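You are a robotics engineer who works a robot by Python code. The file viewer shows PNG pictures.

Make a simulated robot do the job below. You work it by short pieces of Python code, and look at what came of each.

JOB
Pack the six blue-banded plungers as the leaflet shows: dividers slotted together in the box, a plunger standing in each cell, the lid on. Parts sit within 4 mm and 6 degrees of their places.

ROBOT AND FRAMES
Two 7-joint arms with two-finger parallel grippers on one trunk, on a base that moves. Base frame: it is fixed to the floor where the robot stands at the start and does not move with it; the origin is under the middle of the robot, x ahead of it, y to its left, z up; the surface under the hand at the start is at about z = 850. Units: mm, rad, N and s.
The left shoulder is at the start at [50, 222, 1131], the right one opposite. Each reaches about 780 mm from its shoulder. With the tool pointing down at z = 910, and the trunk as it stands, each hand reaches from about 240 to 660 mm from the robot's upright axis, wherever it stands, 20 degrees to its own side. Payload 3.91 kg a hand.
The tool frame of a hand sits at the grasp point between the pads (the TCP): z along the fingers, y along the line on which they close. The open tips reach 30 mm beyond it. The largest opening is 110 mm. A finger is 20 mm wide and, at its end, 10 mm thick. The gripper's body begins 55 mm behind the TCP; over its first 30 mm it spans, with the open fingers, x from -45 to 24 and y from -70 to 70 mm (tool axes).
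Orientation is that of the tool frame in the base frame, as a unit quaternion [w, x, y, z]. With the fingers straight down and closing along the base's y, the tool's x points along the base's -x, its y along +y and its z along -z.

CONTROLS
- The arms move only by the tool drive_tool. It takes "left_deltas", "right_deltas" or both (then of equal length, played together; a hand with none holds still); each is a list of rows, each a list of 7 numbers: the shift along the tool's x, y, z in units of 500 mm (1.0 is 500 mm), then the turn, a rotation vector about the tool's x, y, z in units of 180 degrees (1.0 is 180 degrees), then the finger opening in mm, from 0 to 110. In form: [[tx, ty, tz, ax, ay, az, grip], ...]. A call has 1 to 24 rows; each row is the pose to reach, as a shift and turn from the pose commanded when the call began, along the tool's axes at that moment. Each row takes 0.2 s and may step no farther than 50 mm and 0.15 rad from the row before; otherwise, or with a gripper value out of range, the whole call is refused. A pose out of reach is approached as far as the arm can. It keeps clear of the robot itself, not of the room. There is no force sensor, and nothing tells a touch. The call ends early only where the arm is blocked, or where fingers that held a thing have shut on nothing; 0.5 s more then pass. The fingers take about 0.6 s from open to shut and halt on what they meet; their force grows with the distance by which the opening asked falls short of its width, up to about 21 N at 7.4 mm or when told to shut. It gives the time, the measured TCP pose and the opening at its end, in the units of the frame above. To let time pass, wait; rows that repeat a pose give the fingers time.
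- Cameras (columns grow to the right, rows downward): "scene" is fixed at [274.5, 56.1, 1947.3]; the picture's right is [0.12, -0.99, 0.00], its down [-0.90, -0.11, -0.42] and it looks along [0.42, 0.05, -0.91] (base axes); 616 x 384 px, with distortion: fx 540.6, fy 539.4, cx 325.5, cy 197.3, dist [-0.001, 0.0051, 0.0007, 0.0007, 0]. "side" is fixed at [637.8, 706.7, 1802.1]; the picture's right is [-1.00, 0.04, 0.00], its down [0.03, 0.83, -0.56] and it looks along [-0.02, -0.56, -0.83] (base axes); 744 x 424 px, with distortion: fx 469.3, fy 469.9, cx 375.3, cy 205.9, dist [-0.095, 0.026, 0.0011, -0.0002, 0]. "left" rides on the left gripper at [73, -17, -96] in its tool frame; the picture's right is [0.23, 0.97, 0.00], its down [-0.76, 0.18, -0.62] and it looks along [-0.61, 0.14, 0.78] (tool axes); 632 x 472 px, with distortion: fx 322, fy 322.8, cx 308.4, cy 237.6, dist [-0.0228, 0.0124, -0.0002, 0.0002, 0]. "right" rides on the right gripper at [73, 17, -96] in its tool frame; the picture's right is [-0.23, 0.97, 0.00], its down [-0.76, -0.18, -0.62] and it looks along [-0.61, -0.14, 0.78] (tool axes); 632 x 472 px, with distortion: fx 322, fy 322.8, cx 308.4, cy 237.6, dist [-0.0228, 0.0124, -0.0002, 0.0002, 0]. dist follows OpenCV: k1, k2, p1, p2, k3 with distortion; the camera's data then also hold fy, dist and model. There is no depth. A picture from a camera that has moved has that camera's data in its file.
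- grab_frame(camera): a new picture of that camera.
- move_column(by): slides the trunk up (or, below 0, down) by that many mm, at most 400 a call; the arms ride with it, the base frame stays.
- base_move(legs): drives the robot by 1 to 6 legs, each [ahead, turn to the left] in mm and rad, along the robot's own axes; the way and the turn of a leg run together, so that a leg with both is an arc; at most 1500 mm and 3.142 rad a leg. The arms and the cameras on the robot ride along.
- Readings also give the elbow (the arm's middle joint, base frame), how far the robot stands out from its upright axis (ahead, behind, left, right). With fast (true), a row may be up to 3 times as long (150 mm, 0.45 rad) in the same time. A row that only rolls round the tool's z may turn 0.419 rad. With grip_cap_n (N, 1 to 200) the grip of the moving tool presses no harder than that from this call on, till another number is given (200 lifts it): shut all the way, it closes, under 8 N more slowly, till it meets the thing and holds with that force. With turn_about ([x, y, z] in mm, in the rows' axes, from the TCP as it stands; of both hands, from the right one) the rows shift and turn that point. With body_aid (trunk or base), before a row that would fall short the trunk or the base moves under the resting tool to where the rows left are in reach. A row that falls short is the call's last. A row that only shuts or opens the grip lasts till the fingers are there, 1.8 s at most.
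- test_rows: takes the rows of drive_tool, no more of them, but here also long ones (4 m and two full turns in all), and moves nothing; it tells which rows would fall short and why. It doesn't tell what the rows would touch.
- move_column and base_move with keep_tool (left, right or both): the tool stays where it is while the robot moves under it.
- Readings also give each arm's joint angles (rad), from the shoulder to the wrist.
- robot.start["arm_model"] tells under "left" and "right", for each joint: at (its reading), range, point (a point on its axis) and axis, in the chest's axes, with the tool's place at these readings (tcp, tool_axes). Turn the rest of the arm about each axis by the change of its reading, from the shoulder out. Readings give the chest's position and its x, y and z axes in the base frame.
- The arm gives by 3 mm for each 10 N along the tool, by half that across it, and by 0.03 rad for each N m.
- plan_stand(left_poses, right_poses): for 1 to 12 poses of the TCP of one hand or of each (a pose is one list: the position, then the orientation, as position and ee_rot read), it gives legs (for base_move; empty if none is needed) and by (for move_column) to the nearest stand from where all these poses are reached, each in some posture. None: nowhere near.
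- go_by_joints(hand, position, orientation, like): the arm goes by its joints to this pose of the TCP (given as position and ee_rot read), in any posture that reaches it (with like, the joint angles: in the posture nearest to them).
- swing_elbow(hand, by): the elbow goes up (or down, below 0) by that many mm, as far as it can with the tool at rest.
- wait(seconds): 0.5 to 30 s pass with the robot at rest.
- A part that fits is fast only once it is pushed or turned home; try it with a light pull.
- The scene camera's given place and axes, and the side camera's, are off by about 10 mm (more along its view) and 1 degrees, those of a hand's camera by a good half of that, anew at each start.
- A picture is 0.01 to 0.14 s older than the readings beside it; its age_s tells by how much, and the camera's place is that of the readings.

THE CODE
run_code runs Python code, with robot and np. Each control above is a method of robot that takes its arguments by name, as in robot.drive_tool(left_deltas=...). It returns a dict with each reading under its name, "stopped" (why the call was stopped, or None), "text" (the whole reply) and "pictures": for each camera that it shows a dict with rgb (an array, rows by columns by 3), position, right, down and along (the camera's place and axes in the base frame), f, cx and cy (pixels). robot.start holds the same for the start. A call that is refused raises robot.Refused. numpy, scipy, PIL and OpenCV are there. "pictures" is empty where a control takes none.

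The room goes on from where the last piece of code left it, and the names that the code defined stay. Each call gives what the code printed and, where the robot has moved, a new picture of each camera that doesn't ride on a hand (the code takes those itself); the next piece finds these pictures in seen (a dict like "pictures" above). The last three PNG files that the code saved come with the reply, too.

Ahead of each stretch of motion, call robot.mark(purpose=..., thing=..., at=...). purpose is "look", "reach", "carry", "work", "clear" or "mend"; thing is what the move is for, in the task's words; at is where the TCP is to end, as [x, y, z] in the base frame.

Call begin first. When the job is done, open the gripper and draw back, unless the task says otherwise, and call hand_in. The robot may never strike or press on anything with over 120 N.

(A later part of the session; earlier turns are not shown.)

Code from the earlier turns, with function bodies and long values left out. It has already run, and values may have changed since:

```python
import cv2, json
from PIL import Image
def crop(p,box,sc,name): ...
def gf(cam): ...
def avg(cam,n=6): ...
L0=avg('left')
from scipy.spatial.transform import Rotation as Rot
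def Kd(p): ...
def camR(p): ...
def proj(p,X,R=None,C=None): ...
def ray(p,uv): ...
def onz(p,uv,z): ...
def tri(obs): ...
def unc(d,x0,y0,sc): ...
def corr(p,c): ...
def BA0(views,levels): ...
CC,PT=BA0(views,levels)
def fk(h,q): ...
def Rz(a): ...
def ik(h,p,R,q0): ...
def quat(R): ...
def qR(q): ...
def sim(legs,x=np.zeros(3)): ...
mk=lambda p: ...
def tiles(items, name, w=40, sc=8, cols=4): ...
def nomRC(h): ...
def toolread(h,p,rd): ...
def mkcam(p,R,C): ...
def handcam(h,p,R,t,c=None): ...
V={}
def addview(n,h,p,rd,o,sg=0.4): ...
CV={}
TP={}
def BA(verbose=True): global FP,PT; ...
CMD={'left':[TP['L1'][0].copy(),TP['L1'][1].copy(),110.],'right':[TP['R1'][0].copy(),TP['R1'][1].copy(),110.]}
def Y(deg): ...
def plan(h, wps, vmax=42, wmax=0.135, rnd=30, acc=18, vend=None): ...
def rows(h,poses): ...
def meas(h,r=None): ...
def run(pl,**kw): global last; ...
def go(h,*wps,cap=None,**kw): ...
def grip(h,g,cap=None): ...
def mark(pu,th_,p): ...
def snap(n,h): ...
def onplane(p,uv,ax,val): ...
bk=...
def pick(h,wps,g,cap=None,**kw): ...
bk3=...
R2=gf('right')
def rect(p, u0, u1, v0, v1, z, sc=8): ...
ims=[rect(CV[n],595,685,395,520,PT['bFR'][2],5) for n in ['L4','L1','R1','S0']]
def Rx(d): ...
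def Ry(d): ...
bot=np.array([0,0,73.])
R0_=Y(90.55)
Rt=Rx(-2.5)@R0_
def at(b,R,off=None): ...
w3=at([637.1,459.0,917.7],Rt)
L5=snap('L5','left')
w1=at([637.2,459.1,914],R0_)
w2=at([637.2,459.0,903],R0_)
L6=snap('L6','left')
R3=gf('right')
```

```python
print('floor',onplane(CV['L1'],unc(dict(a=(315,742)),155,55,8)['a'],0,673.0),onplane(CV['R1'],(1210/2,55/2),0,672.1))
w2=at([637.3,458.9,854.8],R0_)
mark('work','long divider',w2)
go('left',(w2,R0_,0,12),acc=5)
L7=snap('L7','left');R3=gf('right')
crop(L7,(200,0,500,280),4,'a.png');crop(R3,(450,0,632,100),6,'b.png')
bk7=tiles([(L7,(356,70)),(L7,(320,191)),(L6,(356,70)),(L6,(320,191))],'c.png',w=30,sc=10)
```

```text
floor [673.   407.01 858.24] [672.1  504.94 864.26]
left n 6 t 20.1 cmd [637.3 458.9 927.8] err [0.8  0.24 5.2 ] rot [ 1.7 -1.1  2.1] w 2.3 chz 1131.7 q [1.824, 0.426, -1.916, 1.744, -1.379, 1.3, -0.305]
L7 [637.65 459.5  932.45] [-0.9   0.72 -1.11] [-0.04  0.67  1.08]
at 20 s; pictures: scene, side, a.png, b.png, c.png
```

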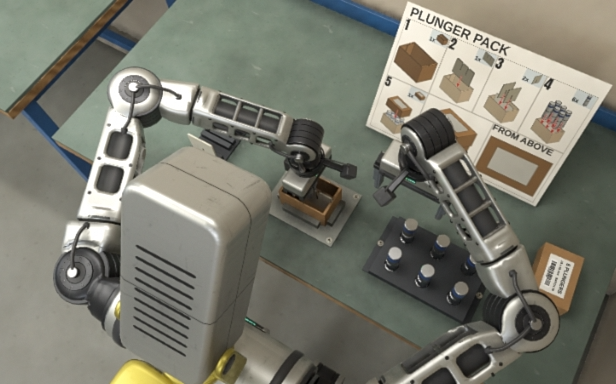

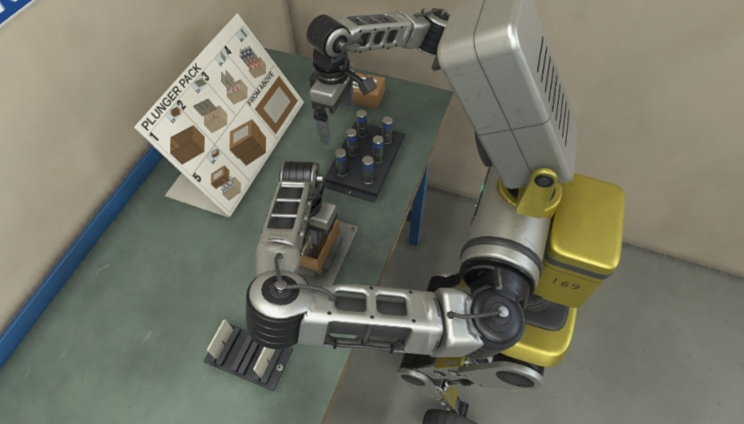

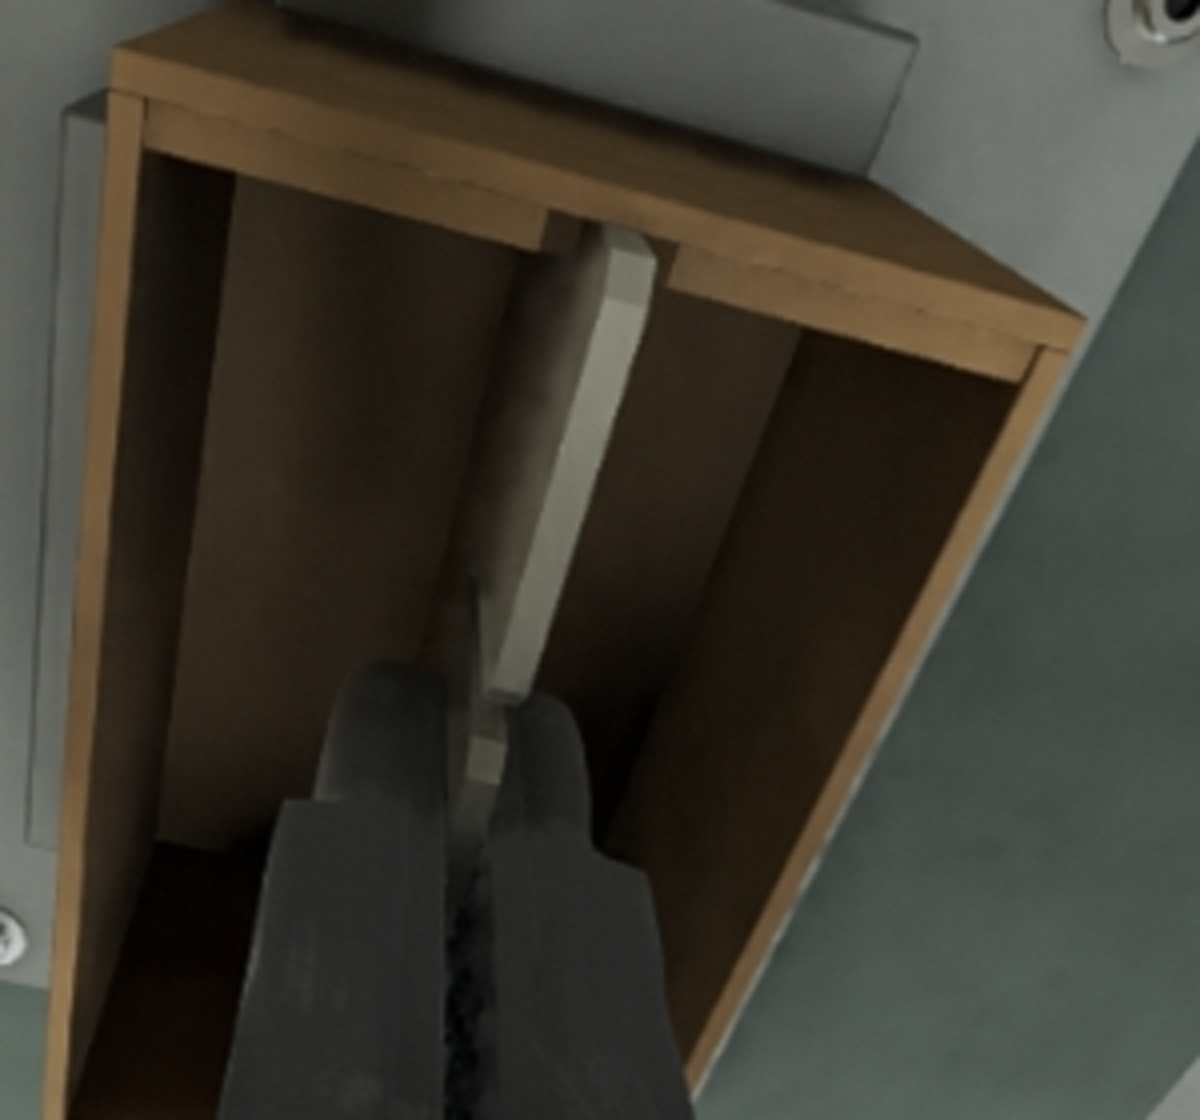

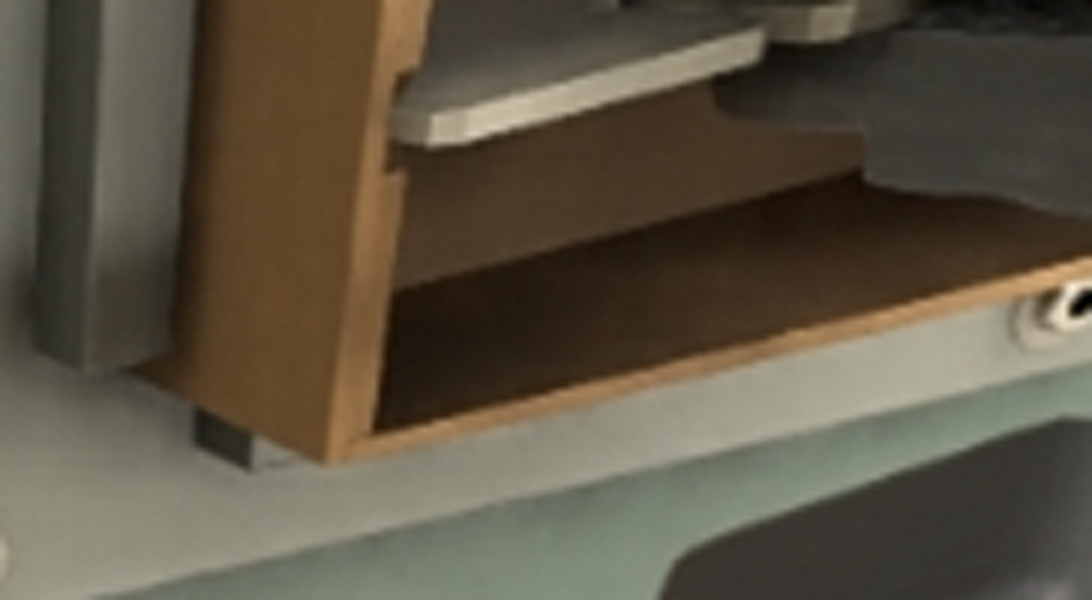

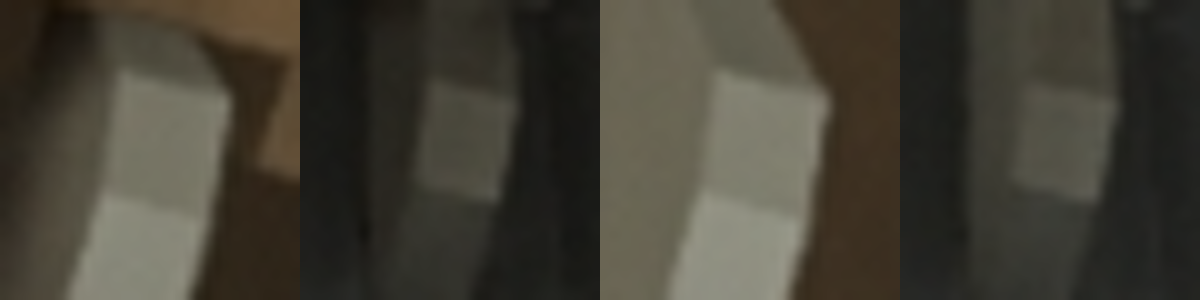

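```python
V['L7']['o']=unc(dict(bFR=(113,47),bNR=(1087,320),flFL=(155,840),flFR_=(235,175),k1=(632,255),k2=(624,302),k3=(514,692),k4=(484,783),k5=(489,738)),200,0,4)
V['R1']['o'].update(unc(dict(k1=(429,130),k2=(467,127),k3=(762,44),k4=(850,20),k5=(810,24)),450,0,6))
zb=PT['bFR'][2]
def unrect(n,X,Y_,u1,v1,z,sc): return tuple(proj(CV[n],[u1-(Y_+.5)/sc,v1-(X+.5)/sc,z]))
V['R1']['o']['flFL']=unrect('R1',280,592-450,685,520,zb,5)
V['L4']['o']['flFL']=unrect('L4',206,86,685,520,zb,5)
V['L1']['o'].pop('bFR')
BA(False)
for k in ['flFL','k1','k2','k3','k4','k5','bFR','bNR','bFL','dFR','dNR','dFRc','dNRc','dFs']:print(k,PT[k])
print(onplane(CV['L7'],unc(dict(a=(465,460)),200,0,4)['a'],0,640.6))
```

```text
rms 0.4939314570447765 finger [ 9.64  0.12 29.92]
scene [ 0.75 -7.99  8.91] [-0.24 -1.18 -0.26]
side [-2.24 -0.64 10.94] [ 0.36 -0.54  0.32]
left [ 0.14 -0.5   6.62] [-0.58 -0.43 -0.42]
right [-1.45 -0.43  8.28] [-0.06  0.37 -0.01]
S0 {}
D0 {}
L0 [ 216.22  264.82 1219.12] [-0.15  0.55 -0.04] [0.43 0.03 0.79] {}
R0 [ 462.43   50.88 1091.83] [-0.03 -0.02  0.25] [ 0.19 -0.25 -0.04] {}
L1 [ 511.22  549.2  1219.03] [-0.13  0.12  0.5 ] [-0.26 -0.2  -0.44] {}
R1 [ 655.65  254.68 1090.82] [0.09 0.58 0.18] [0.08 0.18 0.08] {}
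L2 [668.6  729.45 985.56] [ 0.3  -0.8  -0.32] [-0.06 -0.07 -0.22] {}
L3 [667.16 729.1  929.17] [-0.01  0.38  0.25] [-0.06 -0.1   0.49] {}
L4 [ 638.66  457.94 1007.13] [-0.45 -0.   -0.29] [-0.13 -0.04  0.12] {}
L5 [638.38 462.2  990.98] [ 0. -0. -0.] [ 0.  0. -0.] {}
L6 [638.15 458.96 975.8 ] [-0. -0. -0.] [-0. -0.  0.] {}
L7 [637.93 458.49 931.9 ] [ 0.28 -1.01 -0.54] [-0.09 -0.03 -0.16] {}
flFL [671.42 507.54 859.63]
k1 [638.63 403.83 926.23]
k2 [638.7  406.16 929.27]
k3 [637.94 435.15 929.87]
k4 [638.   443.95 929.59]
k5 [638.02 441.99 925.82]
bFR [675.14 401.59 917.95]
bNR [602.85 400.86 917.92]
bFL [674.24 514.39 917.97]
dFR [717.3  697.64 925.38]
dNR [615.94 696.9  925.46]
dFRc [717.62 695.87 922.55]
dNRc [615.86 694.79 923.43]
dFs [715.15 729.97 890.05]
[640.6  438.74 866.26]
at 20 s; pictures: none, as the robot has not moved
```

```python
mark('clear','long divider',[637.3,458.9,931])
run({'left':[(CMD['left'][0],np.array([637.3,458.9,931.]),16.)]})
tgt=[615.2,742.6,929.5]
mark('reach','first cross divider',tgt)
pick('left',[([637.3,458.9,995],None,16),([615.2,742.6,995],Y(90.7),22),(tgt,None,20,25)],0,rnd=32,acc=14)
L8=snap('L8','left');crop(L8,(0,0,632,472),2,'a.png')
R4=gf('right');crop(R4,(450,0,632,100),6,'b.png')
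```

```text
left n 1 t 20.9 cmd [637.3 458.9 931. ] err [-0.24 -0.64  0.1 ] rot [ 1.7 -1.1  2.1] w 16.4 chz 1130.7 q [1.824, 0.428, -1.918, 1.749, -1.381, 1.299, -0.304]
left n 15 t 24.3 cmd [615.2 742.6 929.5] err [ 1.65  0.73 -0.4 ] rot [ 1.1  1.7 -0.5] w 2.7 chz 1130.4 q [1.934, 1.237, -2.044, 1.869, -1.496, 1.417, -0.962]
L8 [616.71 743.62 929.41] [-0.28  0.57  0.62] [-1.09  0.95 -1.7 ]
at 24 s; pictures: scene, side, a.png, b.png
```

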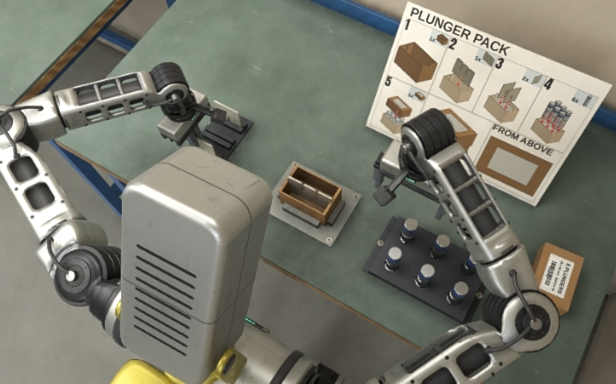

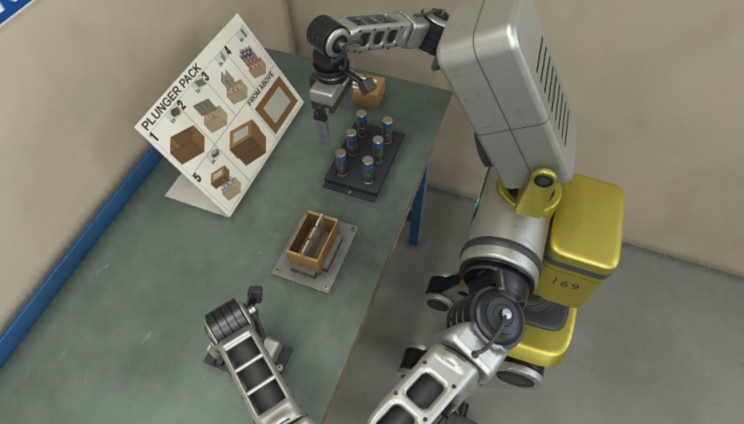

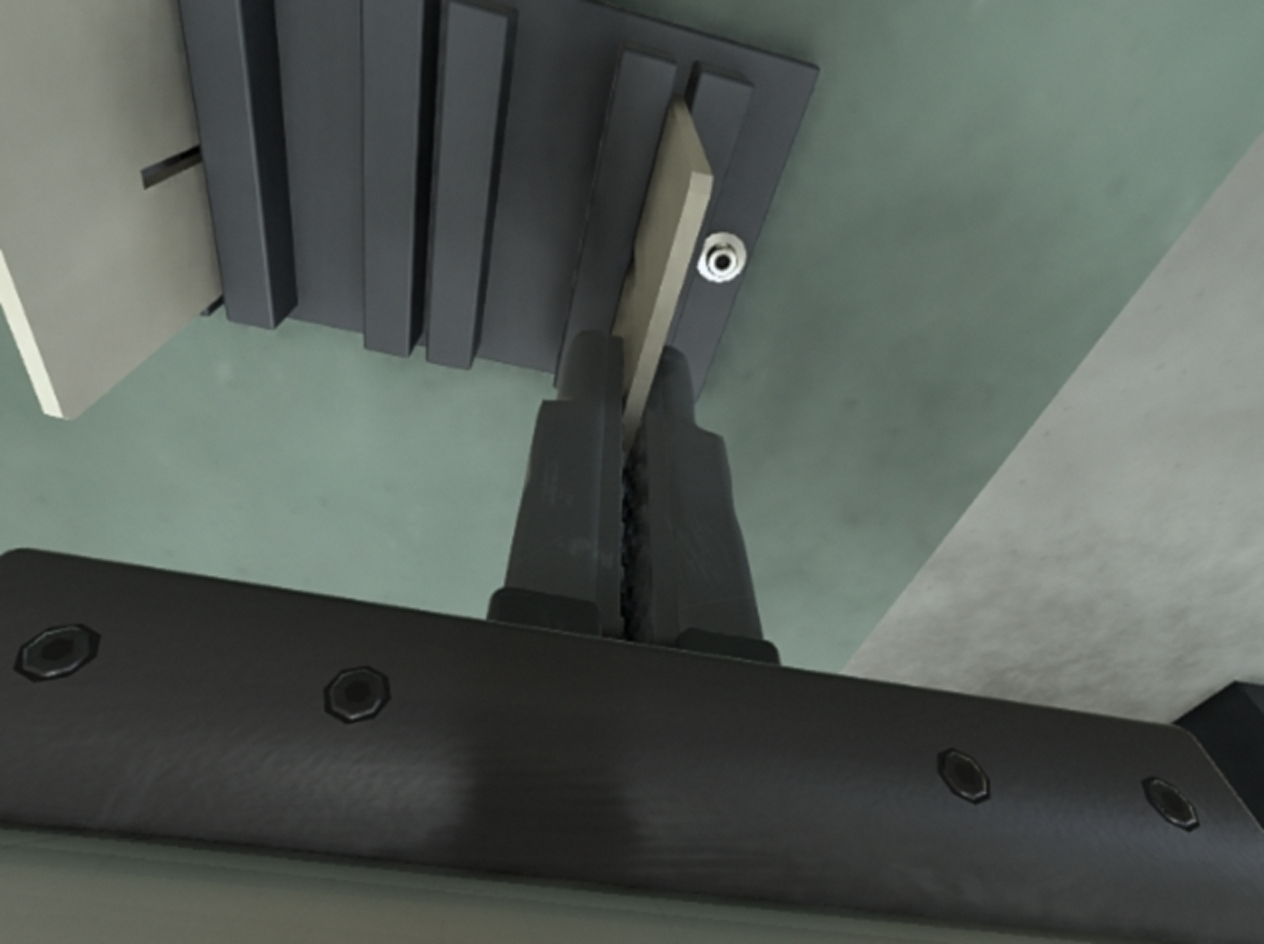

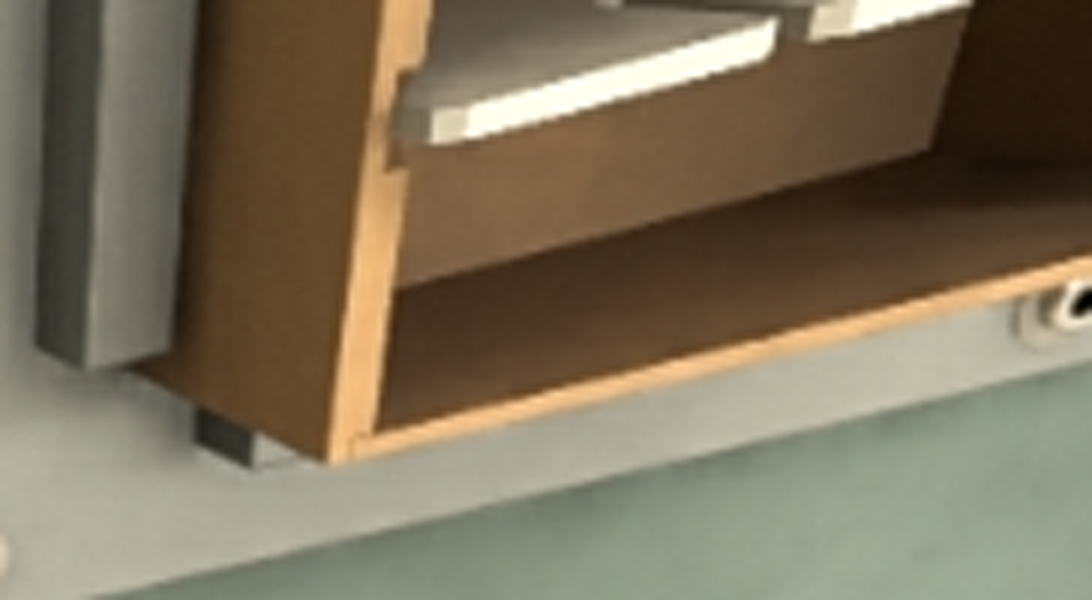

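```python
tgt=[653.0,440.1,1011]
mark('carry','first cross divider',tgt)
go('left',([615.2,742.6,1018],None,0),([615.2,712,1018],None,0),(tgt,Y(.55),0),rnd=45,acc=14)
L9=snap('L9','left');crop(L9,(170,0,490,250),4,'a.png')
R5=gf('right');crop(R5,(450,0,632,100),6,'b.png')
bk8=tiles([(L8,(x/2,y/2)) for x,y in [(722,260),(818,68),(55,414),(145,185),(700,186),(678,102)]]+[(L9,(350,93)),(L9,(336,45))],'c.png',w=30,sc=10)
```

```text
left n 18 t 28.3 cmd [ 653.   440.1 1011. ] err [-0.98  0.28  0.1 ] rot [-2.4  1.6  0.3] w 2.5 chz 1130.8 q [1.873, 0.379, -1.737, 1.614, -1.292, 1.51, -1.927]
L9 [ 653.04  440.77 1011.26] [2.04 0.78 0.33] [ 2.77 -1.55 -1.74]
at 28 s; pictures: scene, side, a.png, b.png, c.png
```

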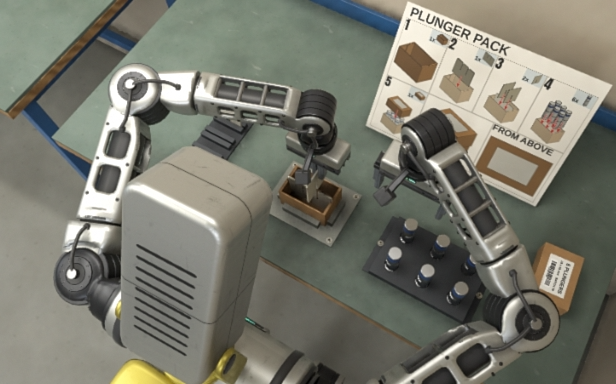

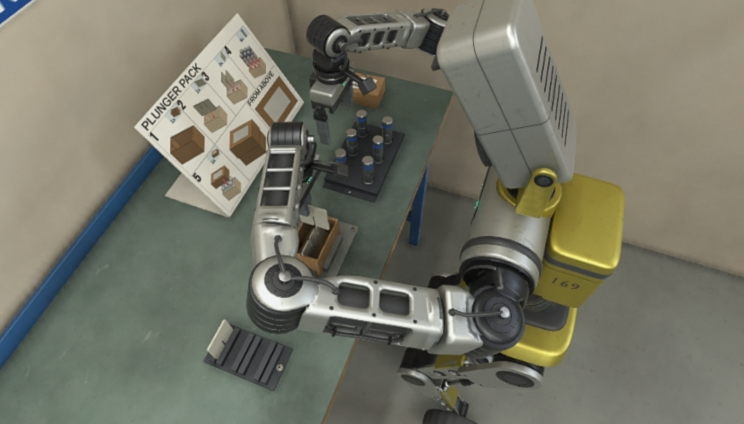

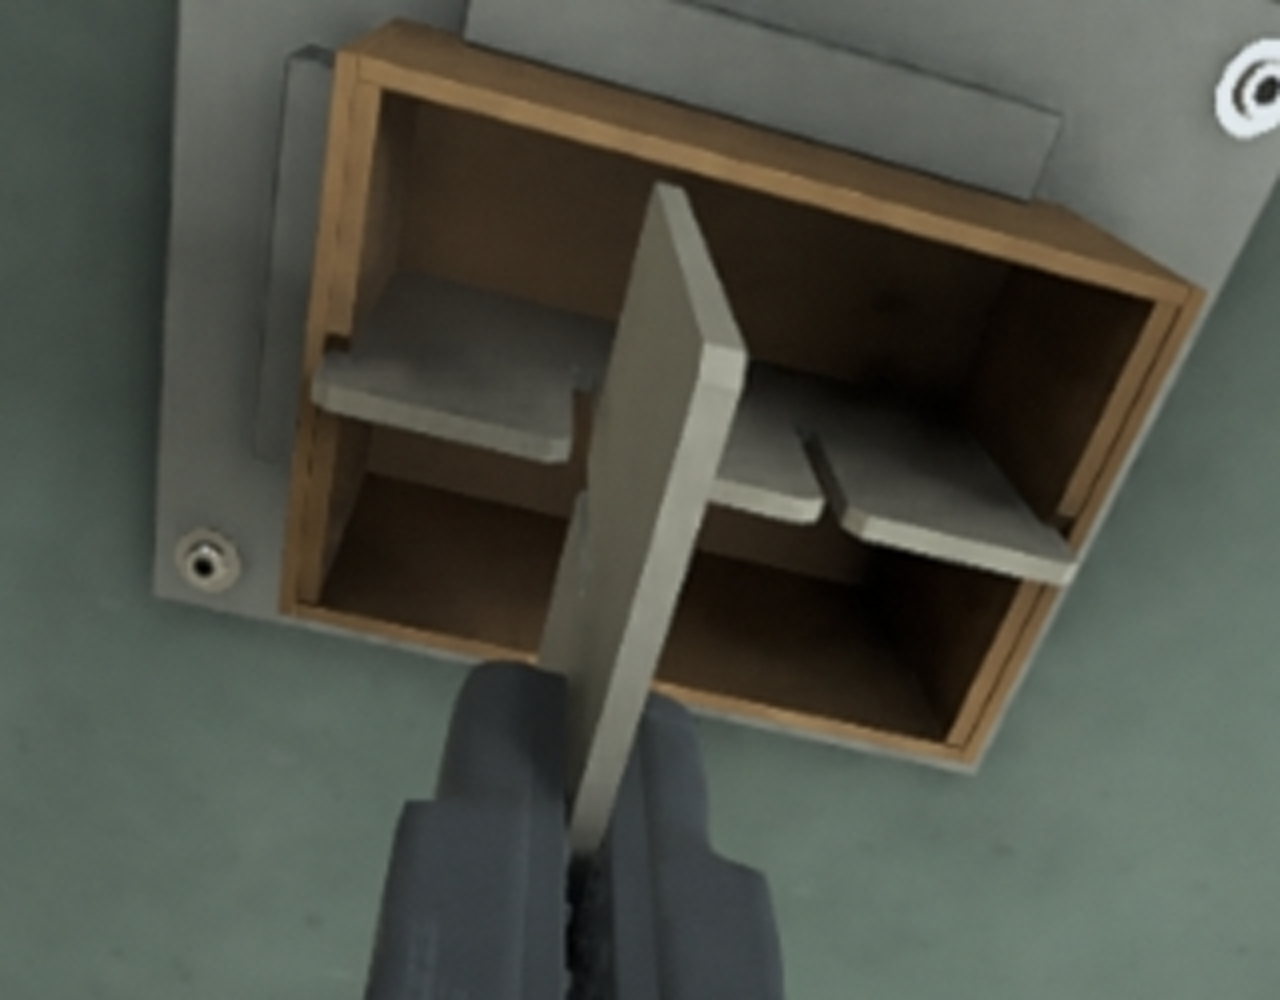

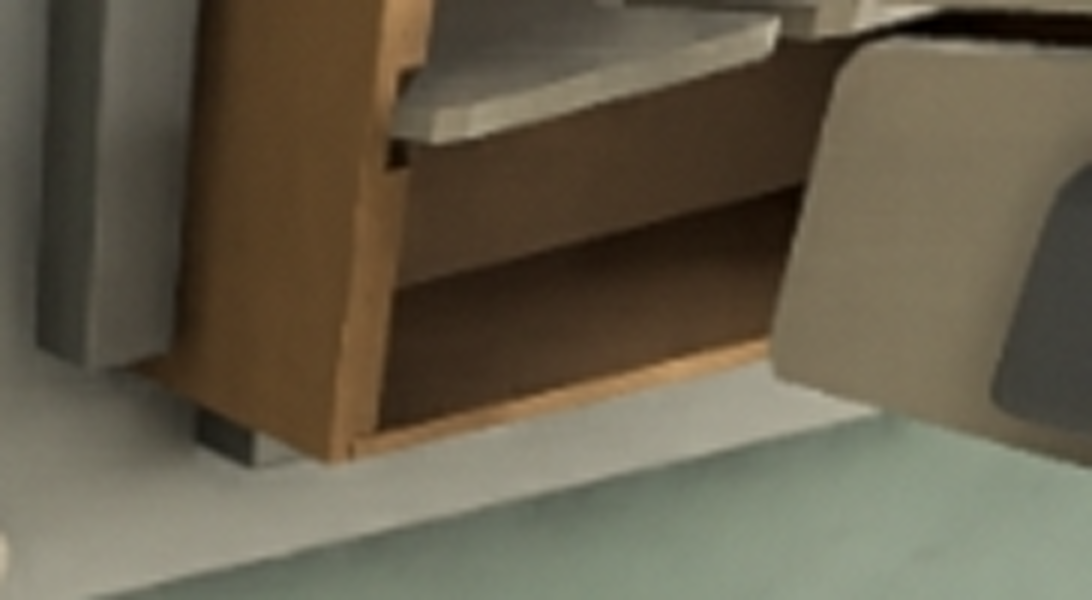

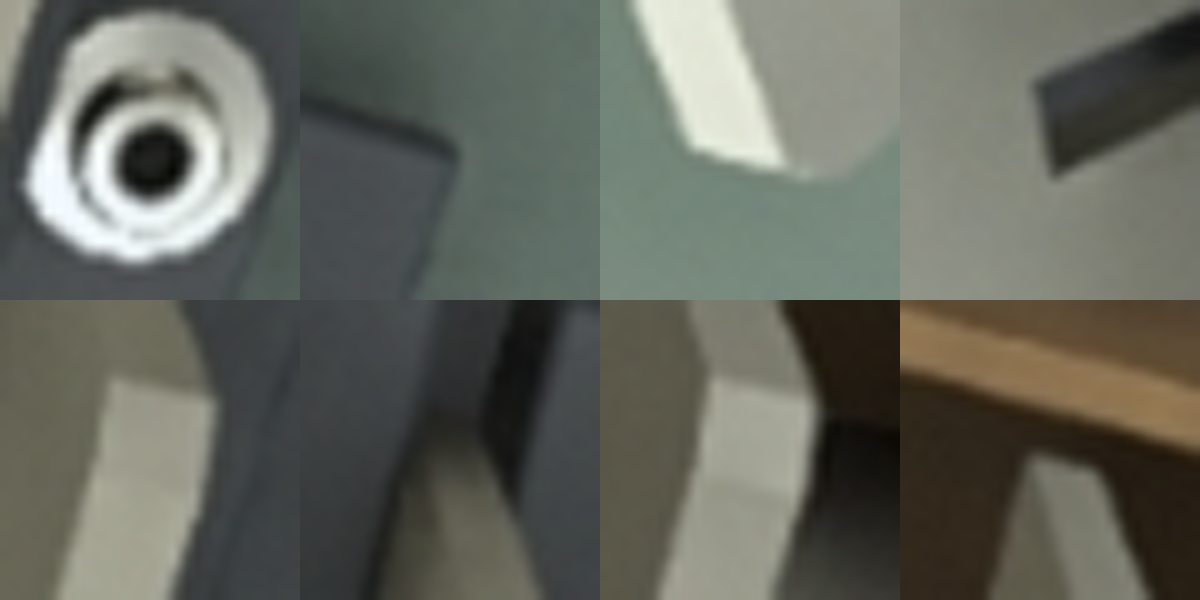

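```python
V['L8']['o']=dict(rs=bk8(154,159),rNR=bk8(459,162),dFL=bk8(740,158),dFs=bk8(1054,180))
V['L9']['o']=unc(dict(bNR=(335,48),bNL=(1206,289),bFL=(971,767),bFR=(278,613),sFR=(203,568),sNL=(1267,91),cFR=(153,594),k3=(548,450)),170,0,4)
BA(False)
for k in ['k3','k4','k5','bFR','bNR','bFL','bNL','dFR','dFL']:print(k,PT[k])
R,t=TP['L9'];q=handcam('left',L0,np.eye(3),np.zeros(3))
for xy,z in [((765,390),5.6),((752,490),2.9),((1063,461),72.9)]:
    x=onz(q,bk8(*xy),z);print(x,R@x+t)
print('far',onplane(CV['R1'],unc(dict(a=(768,376)),450,0,6)['a'],1,t[1]-1.3))
for k,uv in unc(dict(inN=(668,165),inF=(530,656),inF2=(680,686),s2a=(808,511),s2b=(863,528)),170,0,4).items(): print(k,onz(CV['L9'],uv,PT['bFR'][2] if k[0]=='i' else 929.6))
```

```text
rms 0.5048906984789151 finger [ 9.64  0.13 29.91]
scene [ 0.87 -7.87  8.95] [-0.24 -1.18 -0.27]
side [-1.83 -0.79 11.24] [ 0.37 -0.56  0.31]
left [ 0.17 -0.51  6.6 ] [-0.58 -0.44 -0.43]
right [-1.48 -0.5   8.24] [-0.09  0.38 -0.01]
S0 {}
D0 {}
L0 [ 216.27  264.82 1219.23] [-0.1   0.55  0.07] [ 0.4  -0.12  0.8 ] {}
R0 [ 462.49   50.91 1091.88] [0.02 0.01 0.3 ] [ 0.16 -0.31 -0.1 ] {}
L1 [ 511.05  549.15 1219.23] [-0.31  0.06  0.69] [-0.37 -0.28 -0.33] {}
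R1 [ 655.51  254.58 1091.04] [-0.05  0.48  0.4 ] [0.1  0.21 0.17] {}
L2 [668.73 729.48 985.43] [ 0.42 -0.77 -0.45] [ 0.01 -0.13 -0.11] {}
L3 [667.3  729.15 929.1 ] [0.14 0.42 0.18] [-0.15 -0.03  0.52] {}
L4 [ 638.53  457.85 1007.41] [-0.59 -0.09 -0.01] [-0.08 -0.02  0.12] {}
L5 [638.38 462.2  990.98] [ 0.  0. -0.] [-0. -0. -0.] {}
L6 [638.15 458.96 975.8 ] [ 0. -0. -0.] [ 0. -0.  0.] {}
L7 [637.79 458.39 932.14] [ 0.14 -1.1  -0.3 ] [-0.11 -0.03 -0.07] {}
L8 [616.66 743.29 929.37] [-0.04 -0.33 -0.04] [-0.03  0.   -0.25] {}
L9 [ 653.28  441.3  1010.35] [ 0.25  0.54 -0.92] [ 0.18  0.19 -0.09] {}
k3 [637.81 435.   930.2 ]
k4 [637.87 443.8  929.92]
k5 [637.89 441.83 926.16]
bFR [675.02 401.53 918.06]
bNR [602.65 400.73 918.09]
bFL [674.12 514.5  918.14]
bNL [601.19 513.46 918.11]
dFR [717.26 697.48 925.86]
dFL [716.74 759.85 925.97]
[48.72  0.06  5.6 ] [ 604.56  440.92 1004.82]
[46.74  0.06  2.9 ] [ 606.54  440.94 1007.52]
[48.94 -0.04 72.9 ] [604.23 440.78 937.52]
far [669.88 440.   937.08]
inN [604.68 441.99 918.06]
inF [672.61 440.35 918.06]
inF2 [671.86 464.3  918.06]
s2a [637.37 470.78 929.6 ]
s2b [637.74 478.82 929.6 ]
at 28 s; pictures: none, as the robot has not moved
```

```python
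bot=np.array([15.6,0,72.9]);R0_=Y(.6);Rt=Ry(2.5)@R0_
def cross_in(u,v,zr,name):
    W=[(at([u-.6,v,932],Rt),Rt,0,5),(at([u-.6,v,zr+.8],Rt),Rt,0,6),(at([u+.1,v,zr-.2],Rt),Rt,0,1.5),(at([u,v,zr-6],R0_),R0_,0,6)]
    mark('carry',name,W[-1][0]);go('left',*W,rnd=1,acc=5)
cross_in(638.35,438.6,918.6,'first cross divider')
L10=snap('L10','left');crop(L10,(170,0,490,250),4,'a.png')
R5=gf('right');crop(R5,(450,0,632,100),6,'b.png')
bk8=tiles([(L10,(350,93)),(L10,(336,45)),(L9,(350,93)),(L9,(336,45))],'c.png',w=30,sc=10)
```

```text
left n 10 t 30.6 cmd [653.95 438.76 985.5 ] err [ 0.67  0.87 -1.  ] rot [-2.4  1.5 -0.6] w 2.5 chz 1130.8 q [1.826, 0.375, -1.759, 1.623, -1.335, 1.468, -1.918]
L10 [654.69 439.44 984.29] [ 0.15 -0.38 -0.41] [ 1.21 -0.77 -2.82]
at 31 s; pictures: scene, side, a.png, b.png, c.png
```

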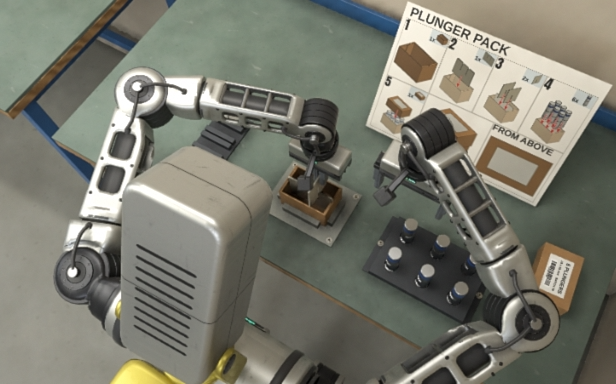

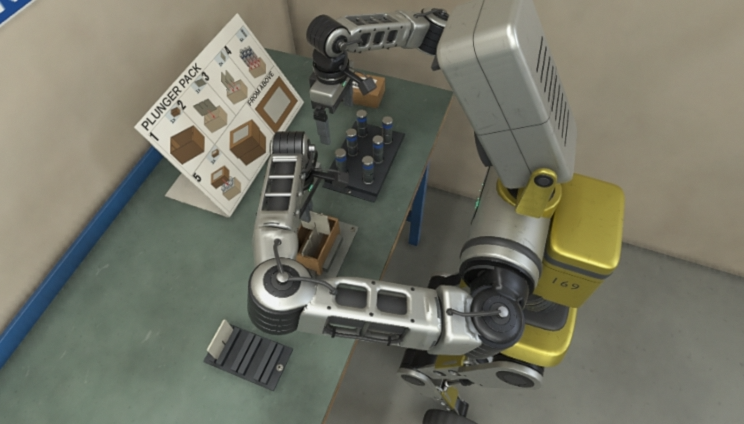

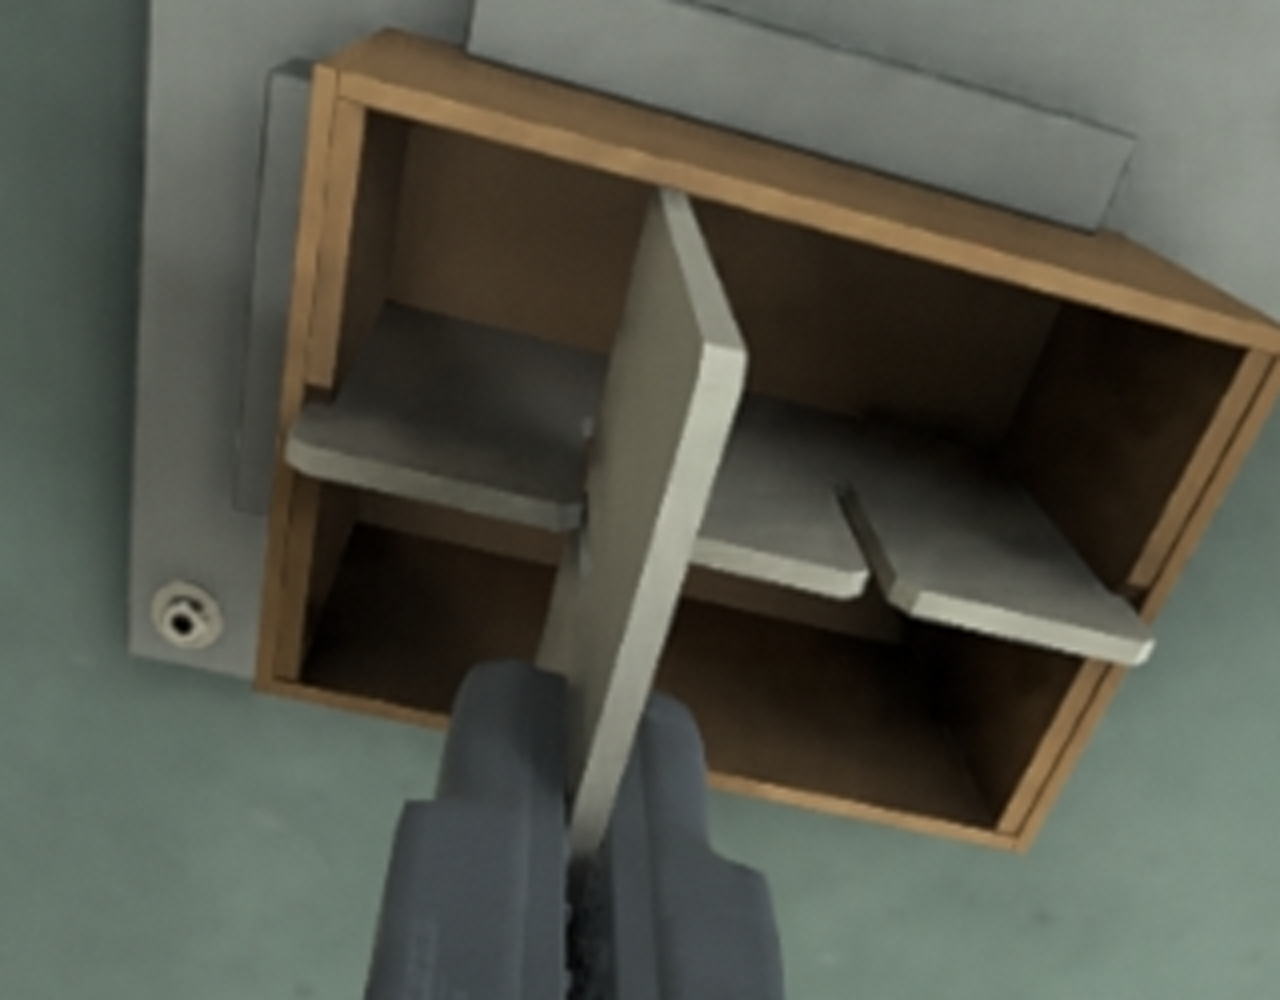

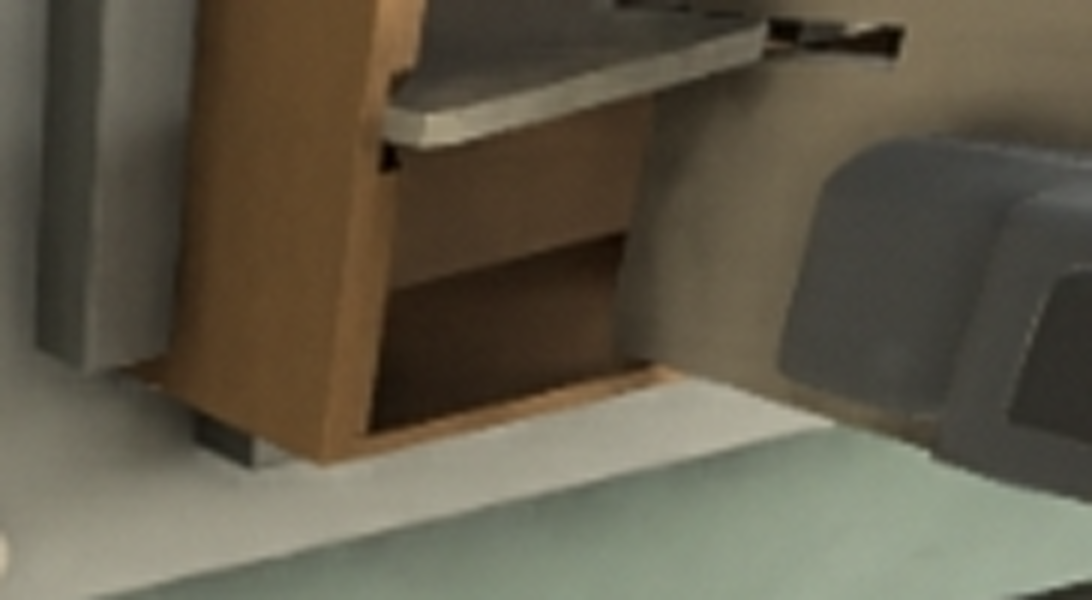

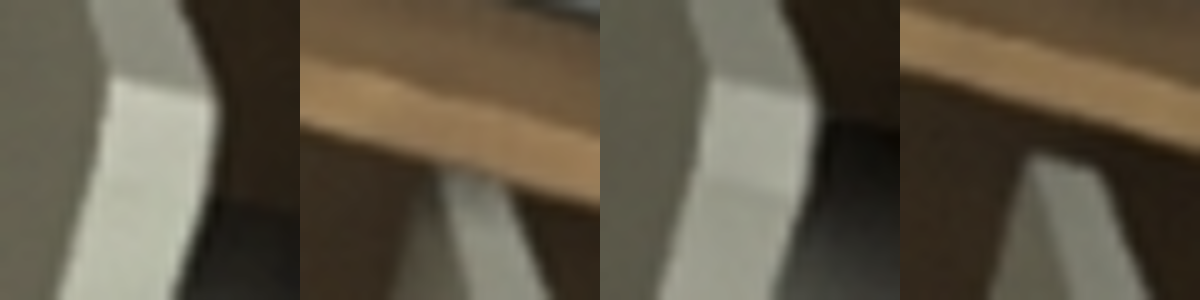

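```python
w2=at([638.2,438.9,858.3],R0_)
mark('work','first cross divider',w2)
go('left',(w2,R0_,0,11),acc=5)
L11=snap('L11','left');crop(L11,(130,0,550,330),3,'a.png')
R5=gf('right');crop(R5,(450,0,632,100),6,'b.png')
```

```text
left n 7 t 32.3 cmd [653.8  439.06 931.2 ] err [ 0.19 -0.78  2.3 ] rot [-0.   0.  -0.6] w 2.5 chz 1131.1 q [1.752, 0.363, -1.834, 1.63, -1.408, 1.367, -1.902]
L11 [654.51 438.94 933.16] [ 1.03  1.32 -0.68] [-0.08 -0.27 -2.92]
at 32 s; pictures: scene, side, a.png, b.png
```

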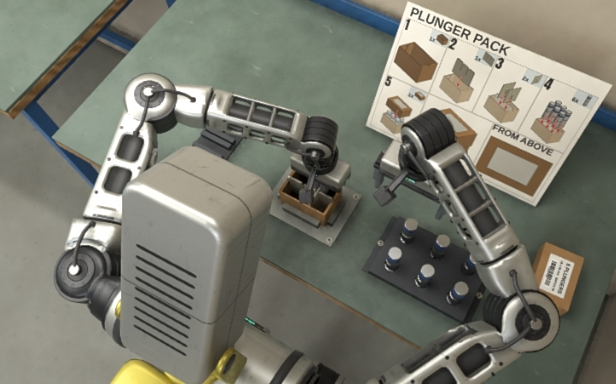

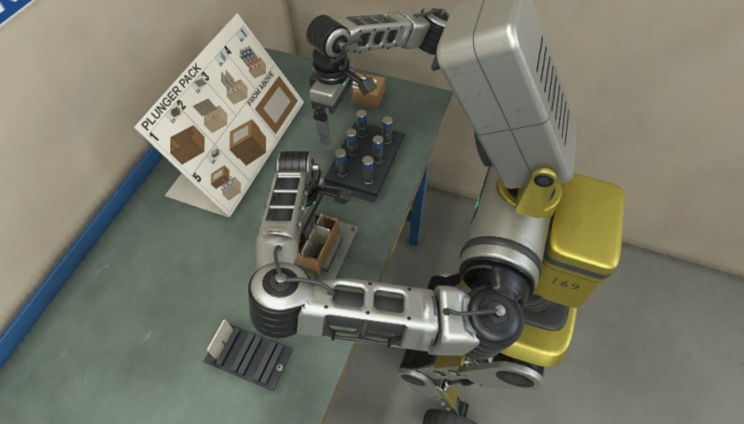

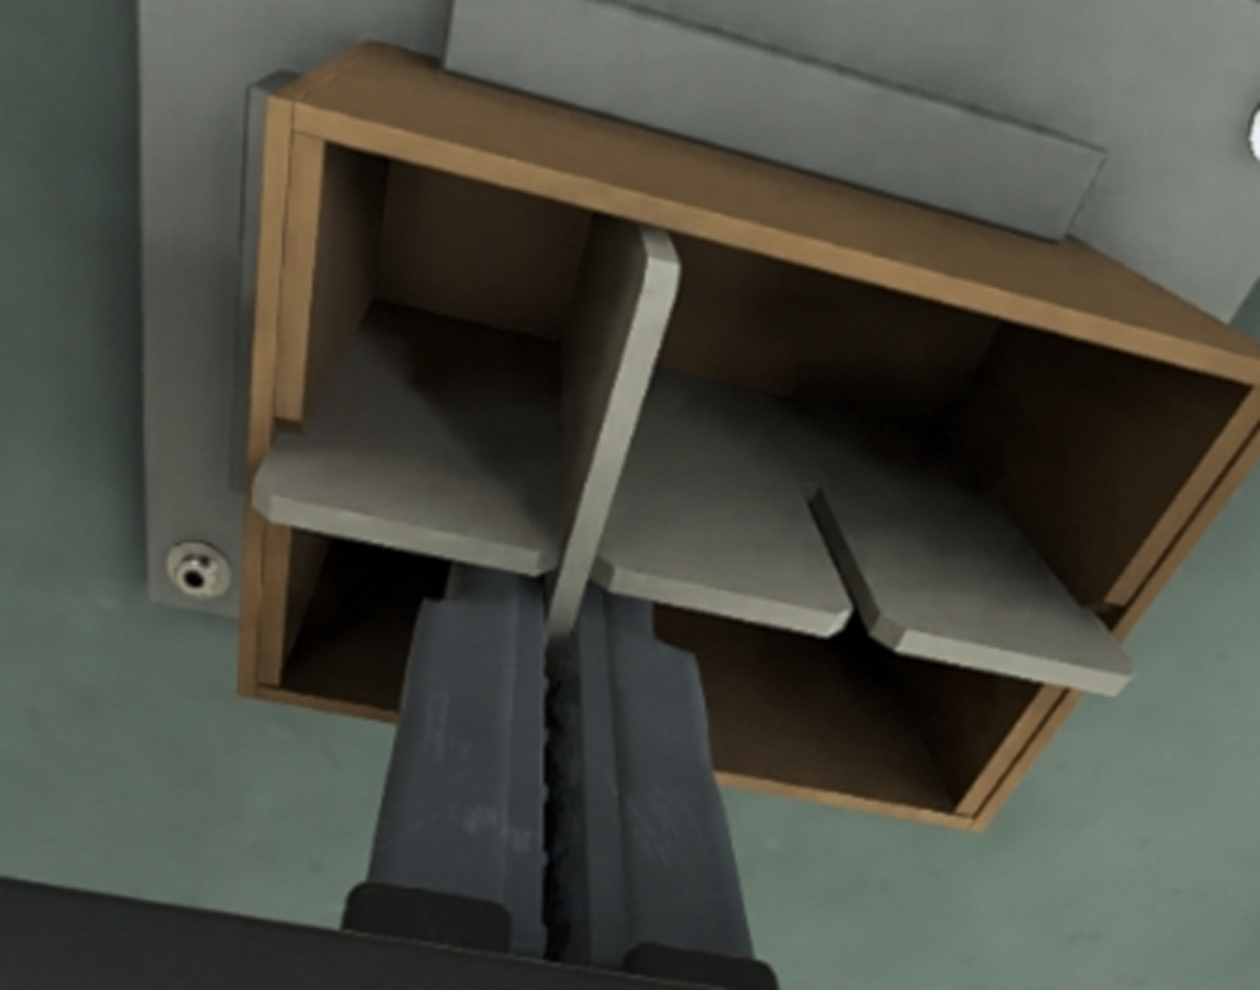

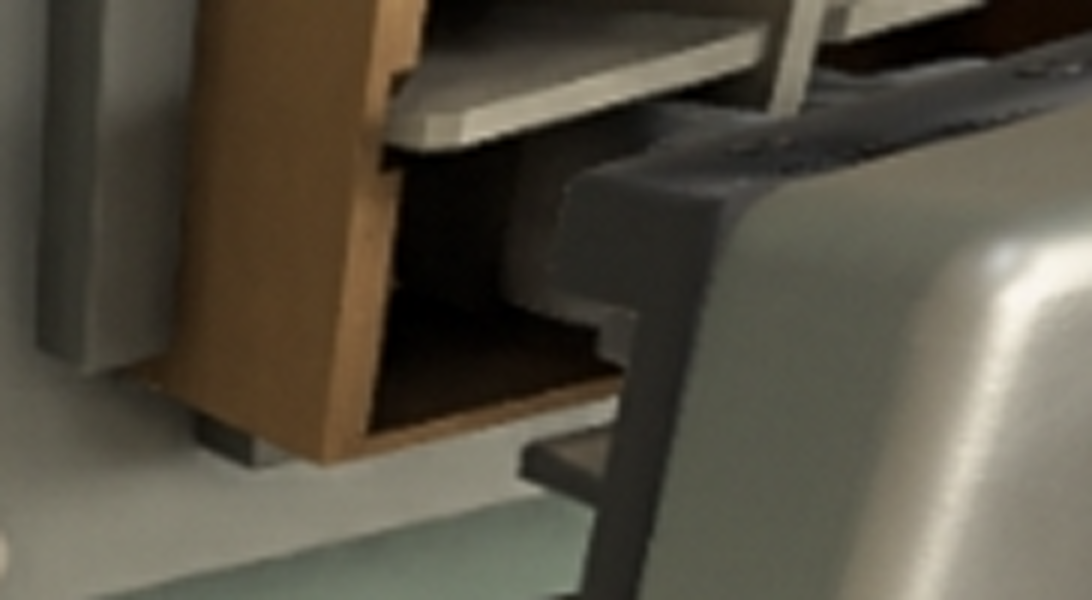

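```python
p=CMD['left'][1].copy()
mark('clear','first cross divider',p);grip('left',16.)
tgt=[716.1,743.1,929.5]
mark('reach','second cross divider',tgt)
pick('left',[([p[0],p[1],995],None,16),([716.1,743.1,995],Y(90.5),22),(tgt,None,20,25)],0,rnd=32,acc=14)
L12=snap('L12','left');crop(L12,(0,0,632,472),2,'a.png')
R4=gf('right');crop(R4,(450,0,632,100),6,'b.png')
```

```text
left n 1 t 33.0 cmd [653.8  439.06 931.2 ] err [ 1.18 -0.04  0.9 ] rot [ 2.   0.4 -2.5] w 16.0 chz 1130.9 q [1.751, 0.363, -1.836, 1.632, -1.412, 1.363, -1.902]
left n 19 t 37.4 cmd [716.1 743.1 929.5] err [ 0.39 -0.7   1.  ] rot [-1.7  1.1  3. ] w 2.2 chz 1130.7 q [1.796, 0.939, -1.955, 1.393, -1.405, 1.4, -1.145]
L12 [716.33 743.92 930.34] [-0.33  3.04 -0.33] [ 4.92 -1.02 -2.82]
at 37 s; pictures: scene, side, a.png, b.png
```

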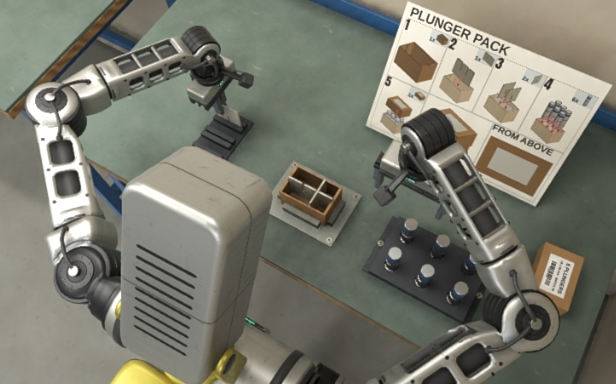

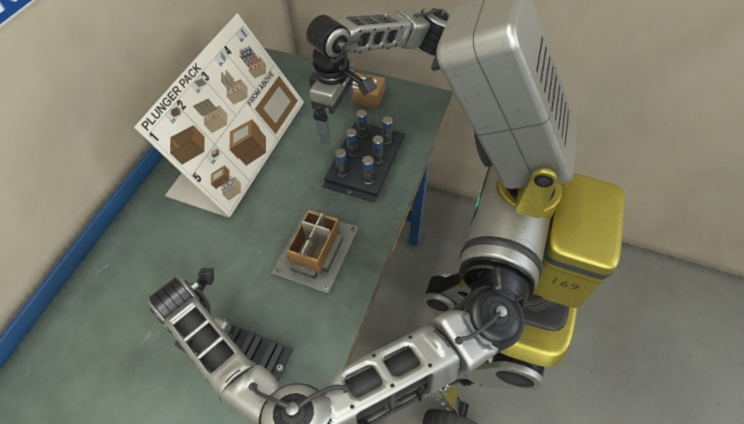

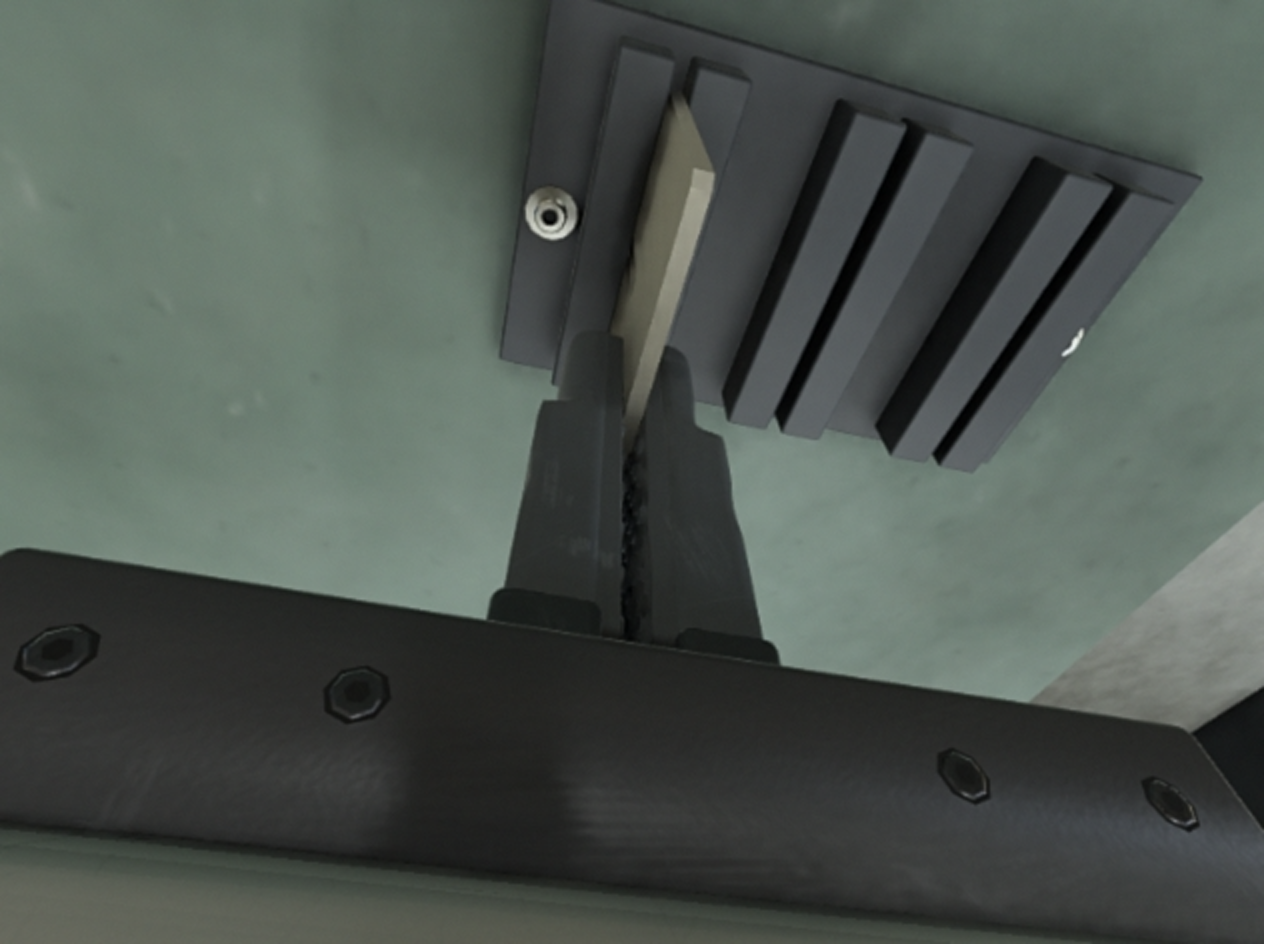

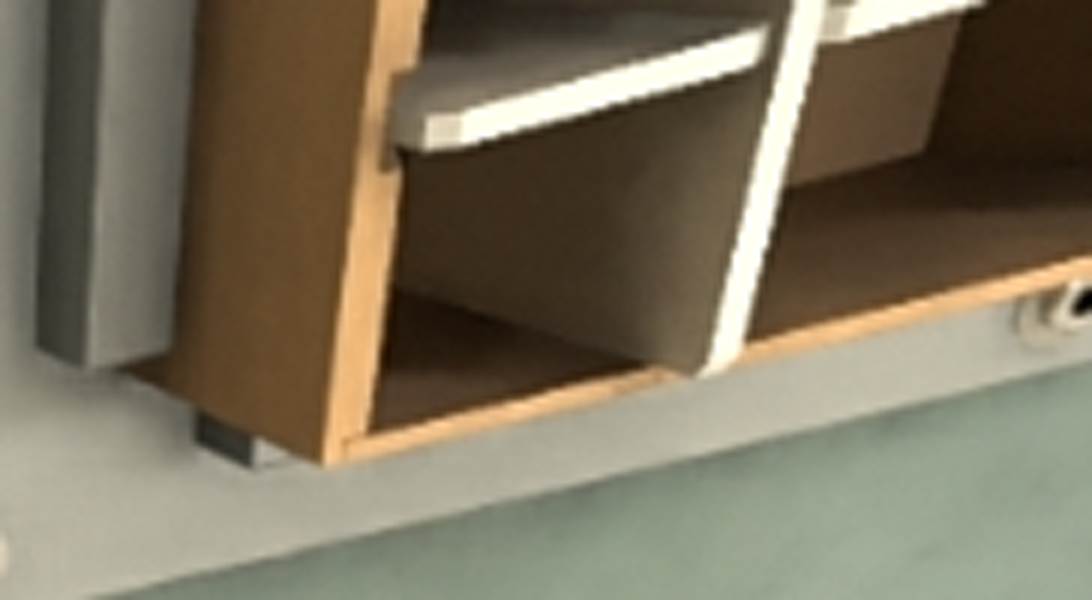

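```python
tgt=[653.6,474.0,1011]
mark('carry','second cross divider',tgt)
go('left',([716.1,743.1,1018],None,0),([710,712,1018],None,0),(tgt,Y(.55),0),rnd=45,acc=14)
L13=snap('L13','left');crop(L13,(110,0,430,250),4,'a.png')
bk8=tiles([(L12,(x/2,y/2)) for x,y in [(549,218),(1200,179),(500,356),(700,186)]]+[(L13,(350,93)),(L13,(336,45))],'c.png',w=30,sc=10)
```

```text
left n 18 t 41.4 cmd [ 653.6  474.  1011. ] err [ 1.04 -0.04 -1.  ] rot [-2.8  3.5 -1.6] w 2.2 chz 1130.2 q [1.881, 0.482, -1.749, 1.672, -1.297, 1.515, -1.972]
L13 [ 653.72  474.53 1010.44] [-1.84  1.16  0.88] [ 0.52 -1.27 -0.56]
at 41 s; pictures: scene, side, a.png, c.png
```

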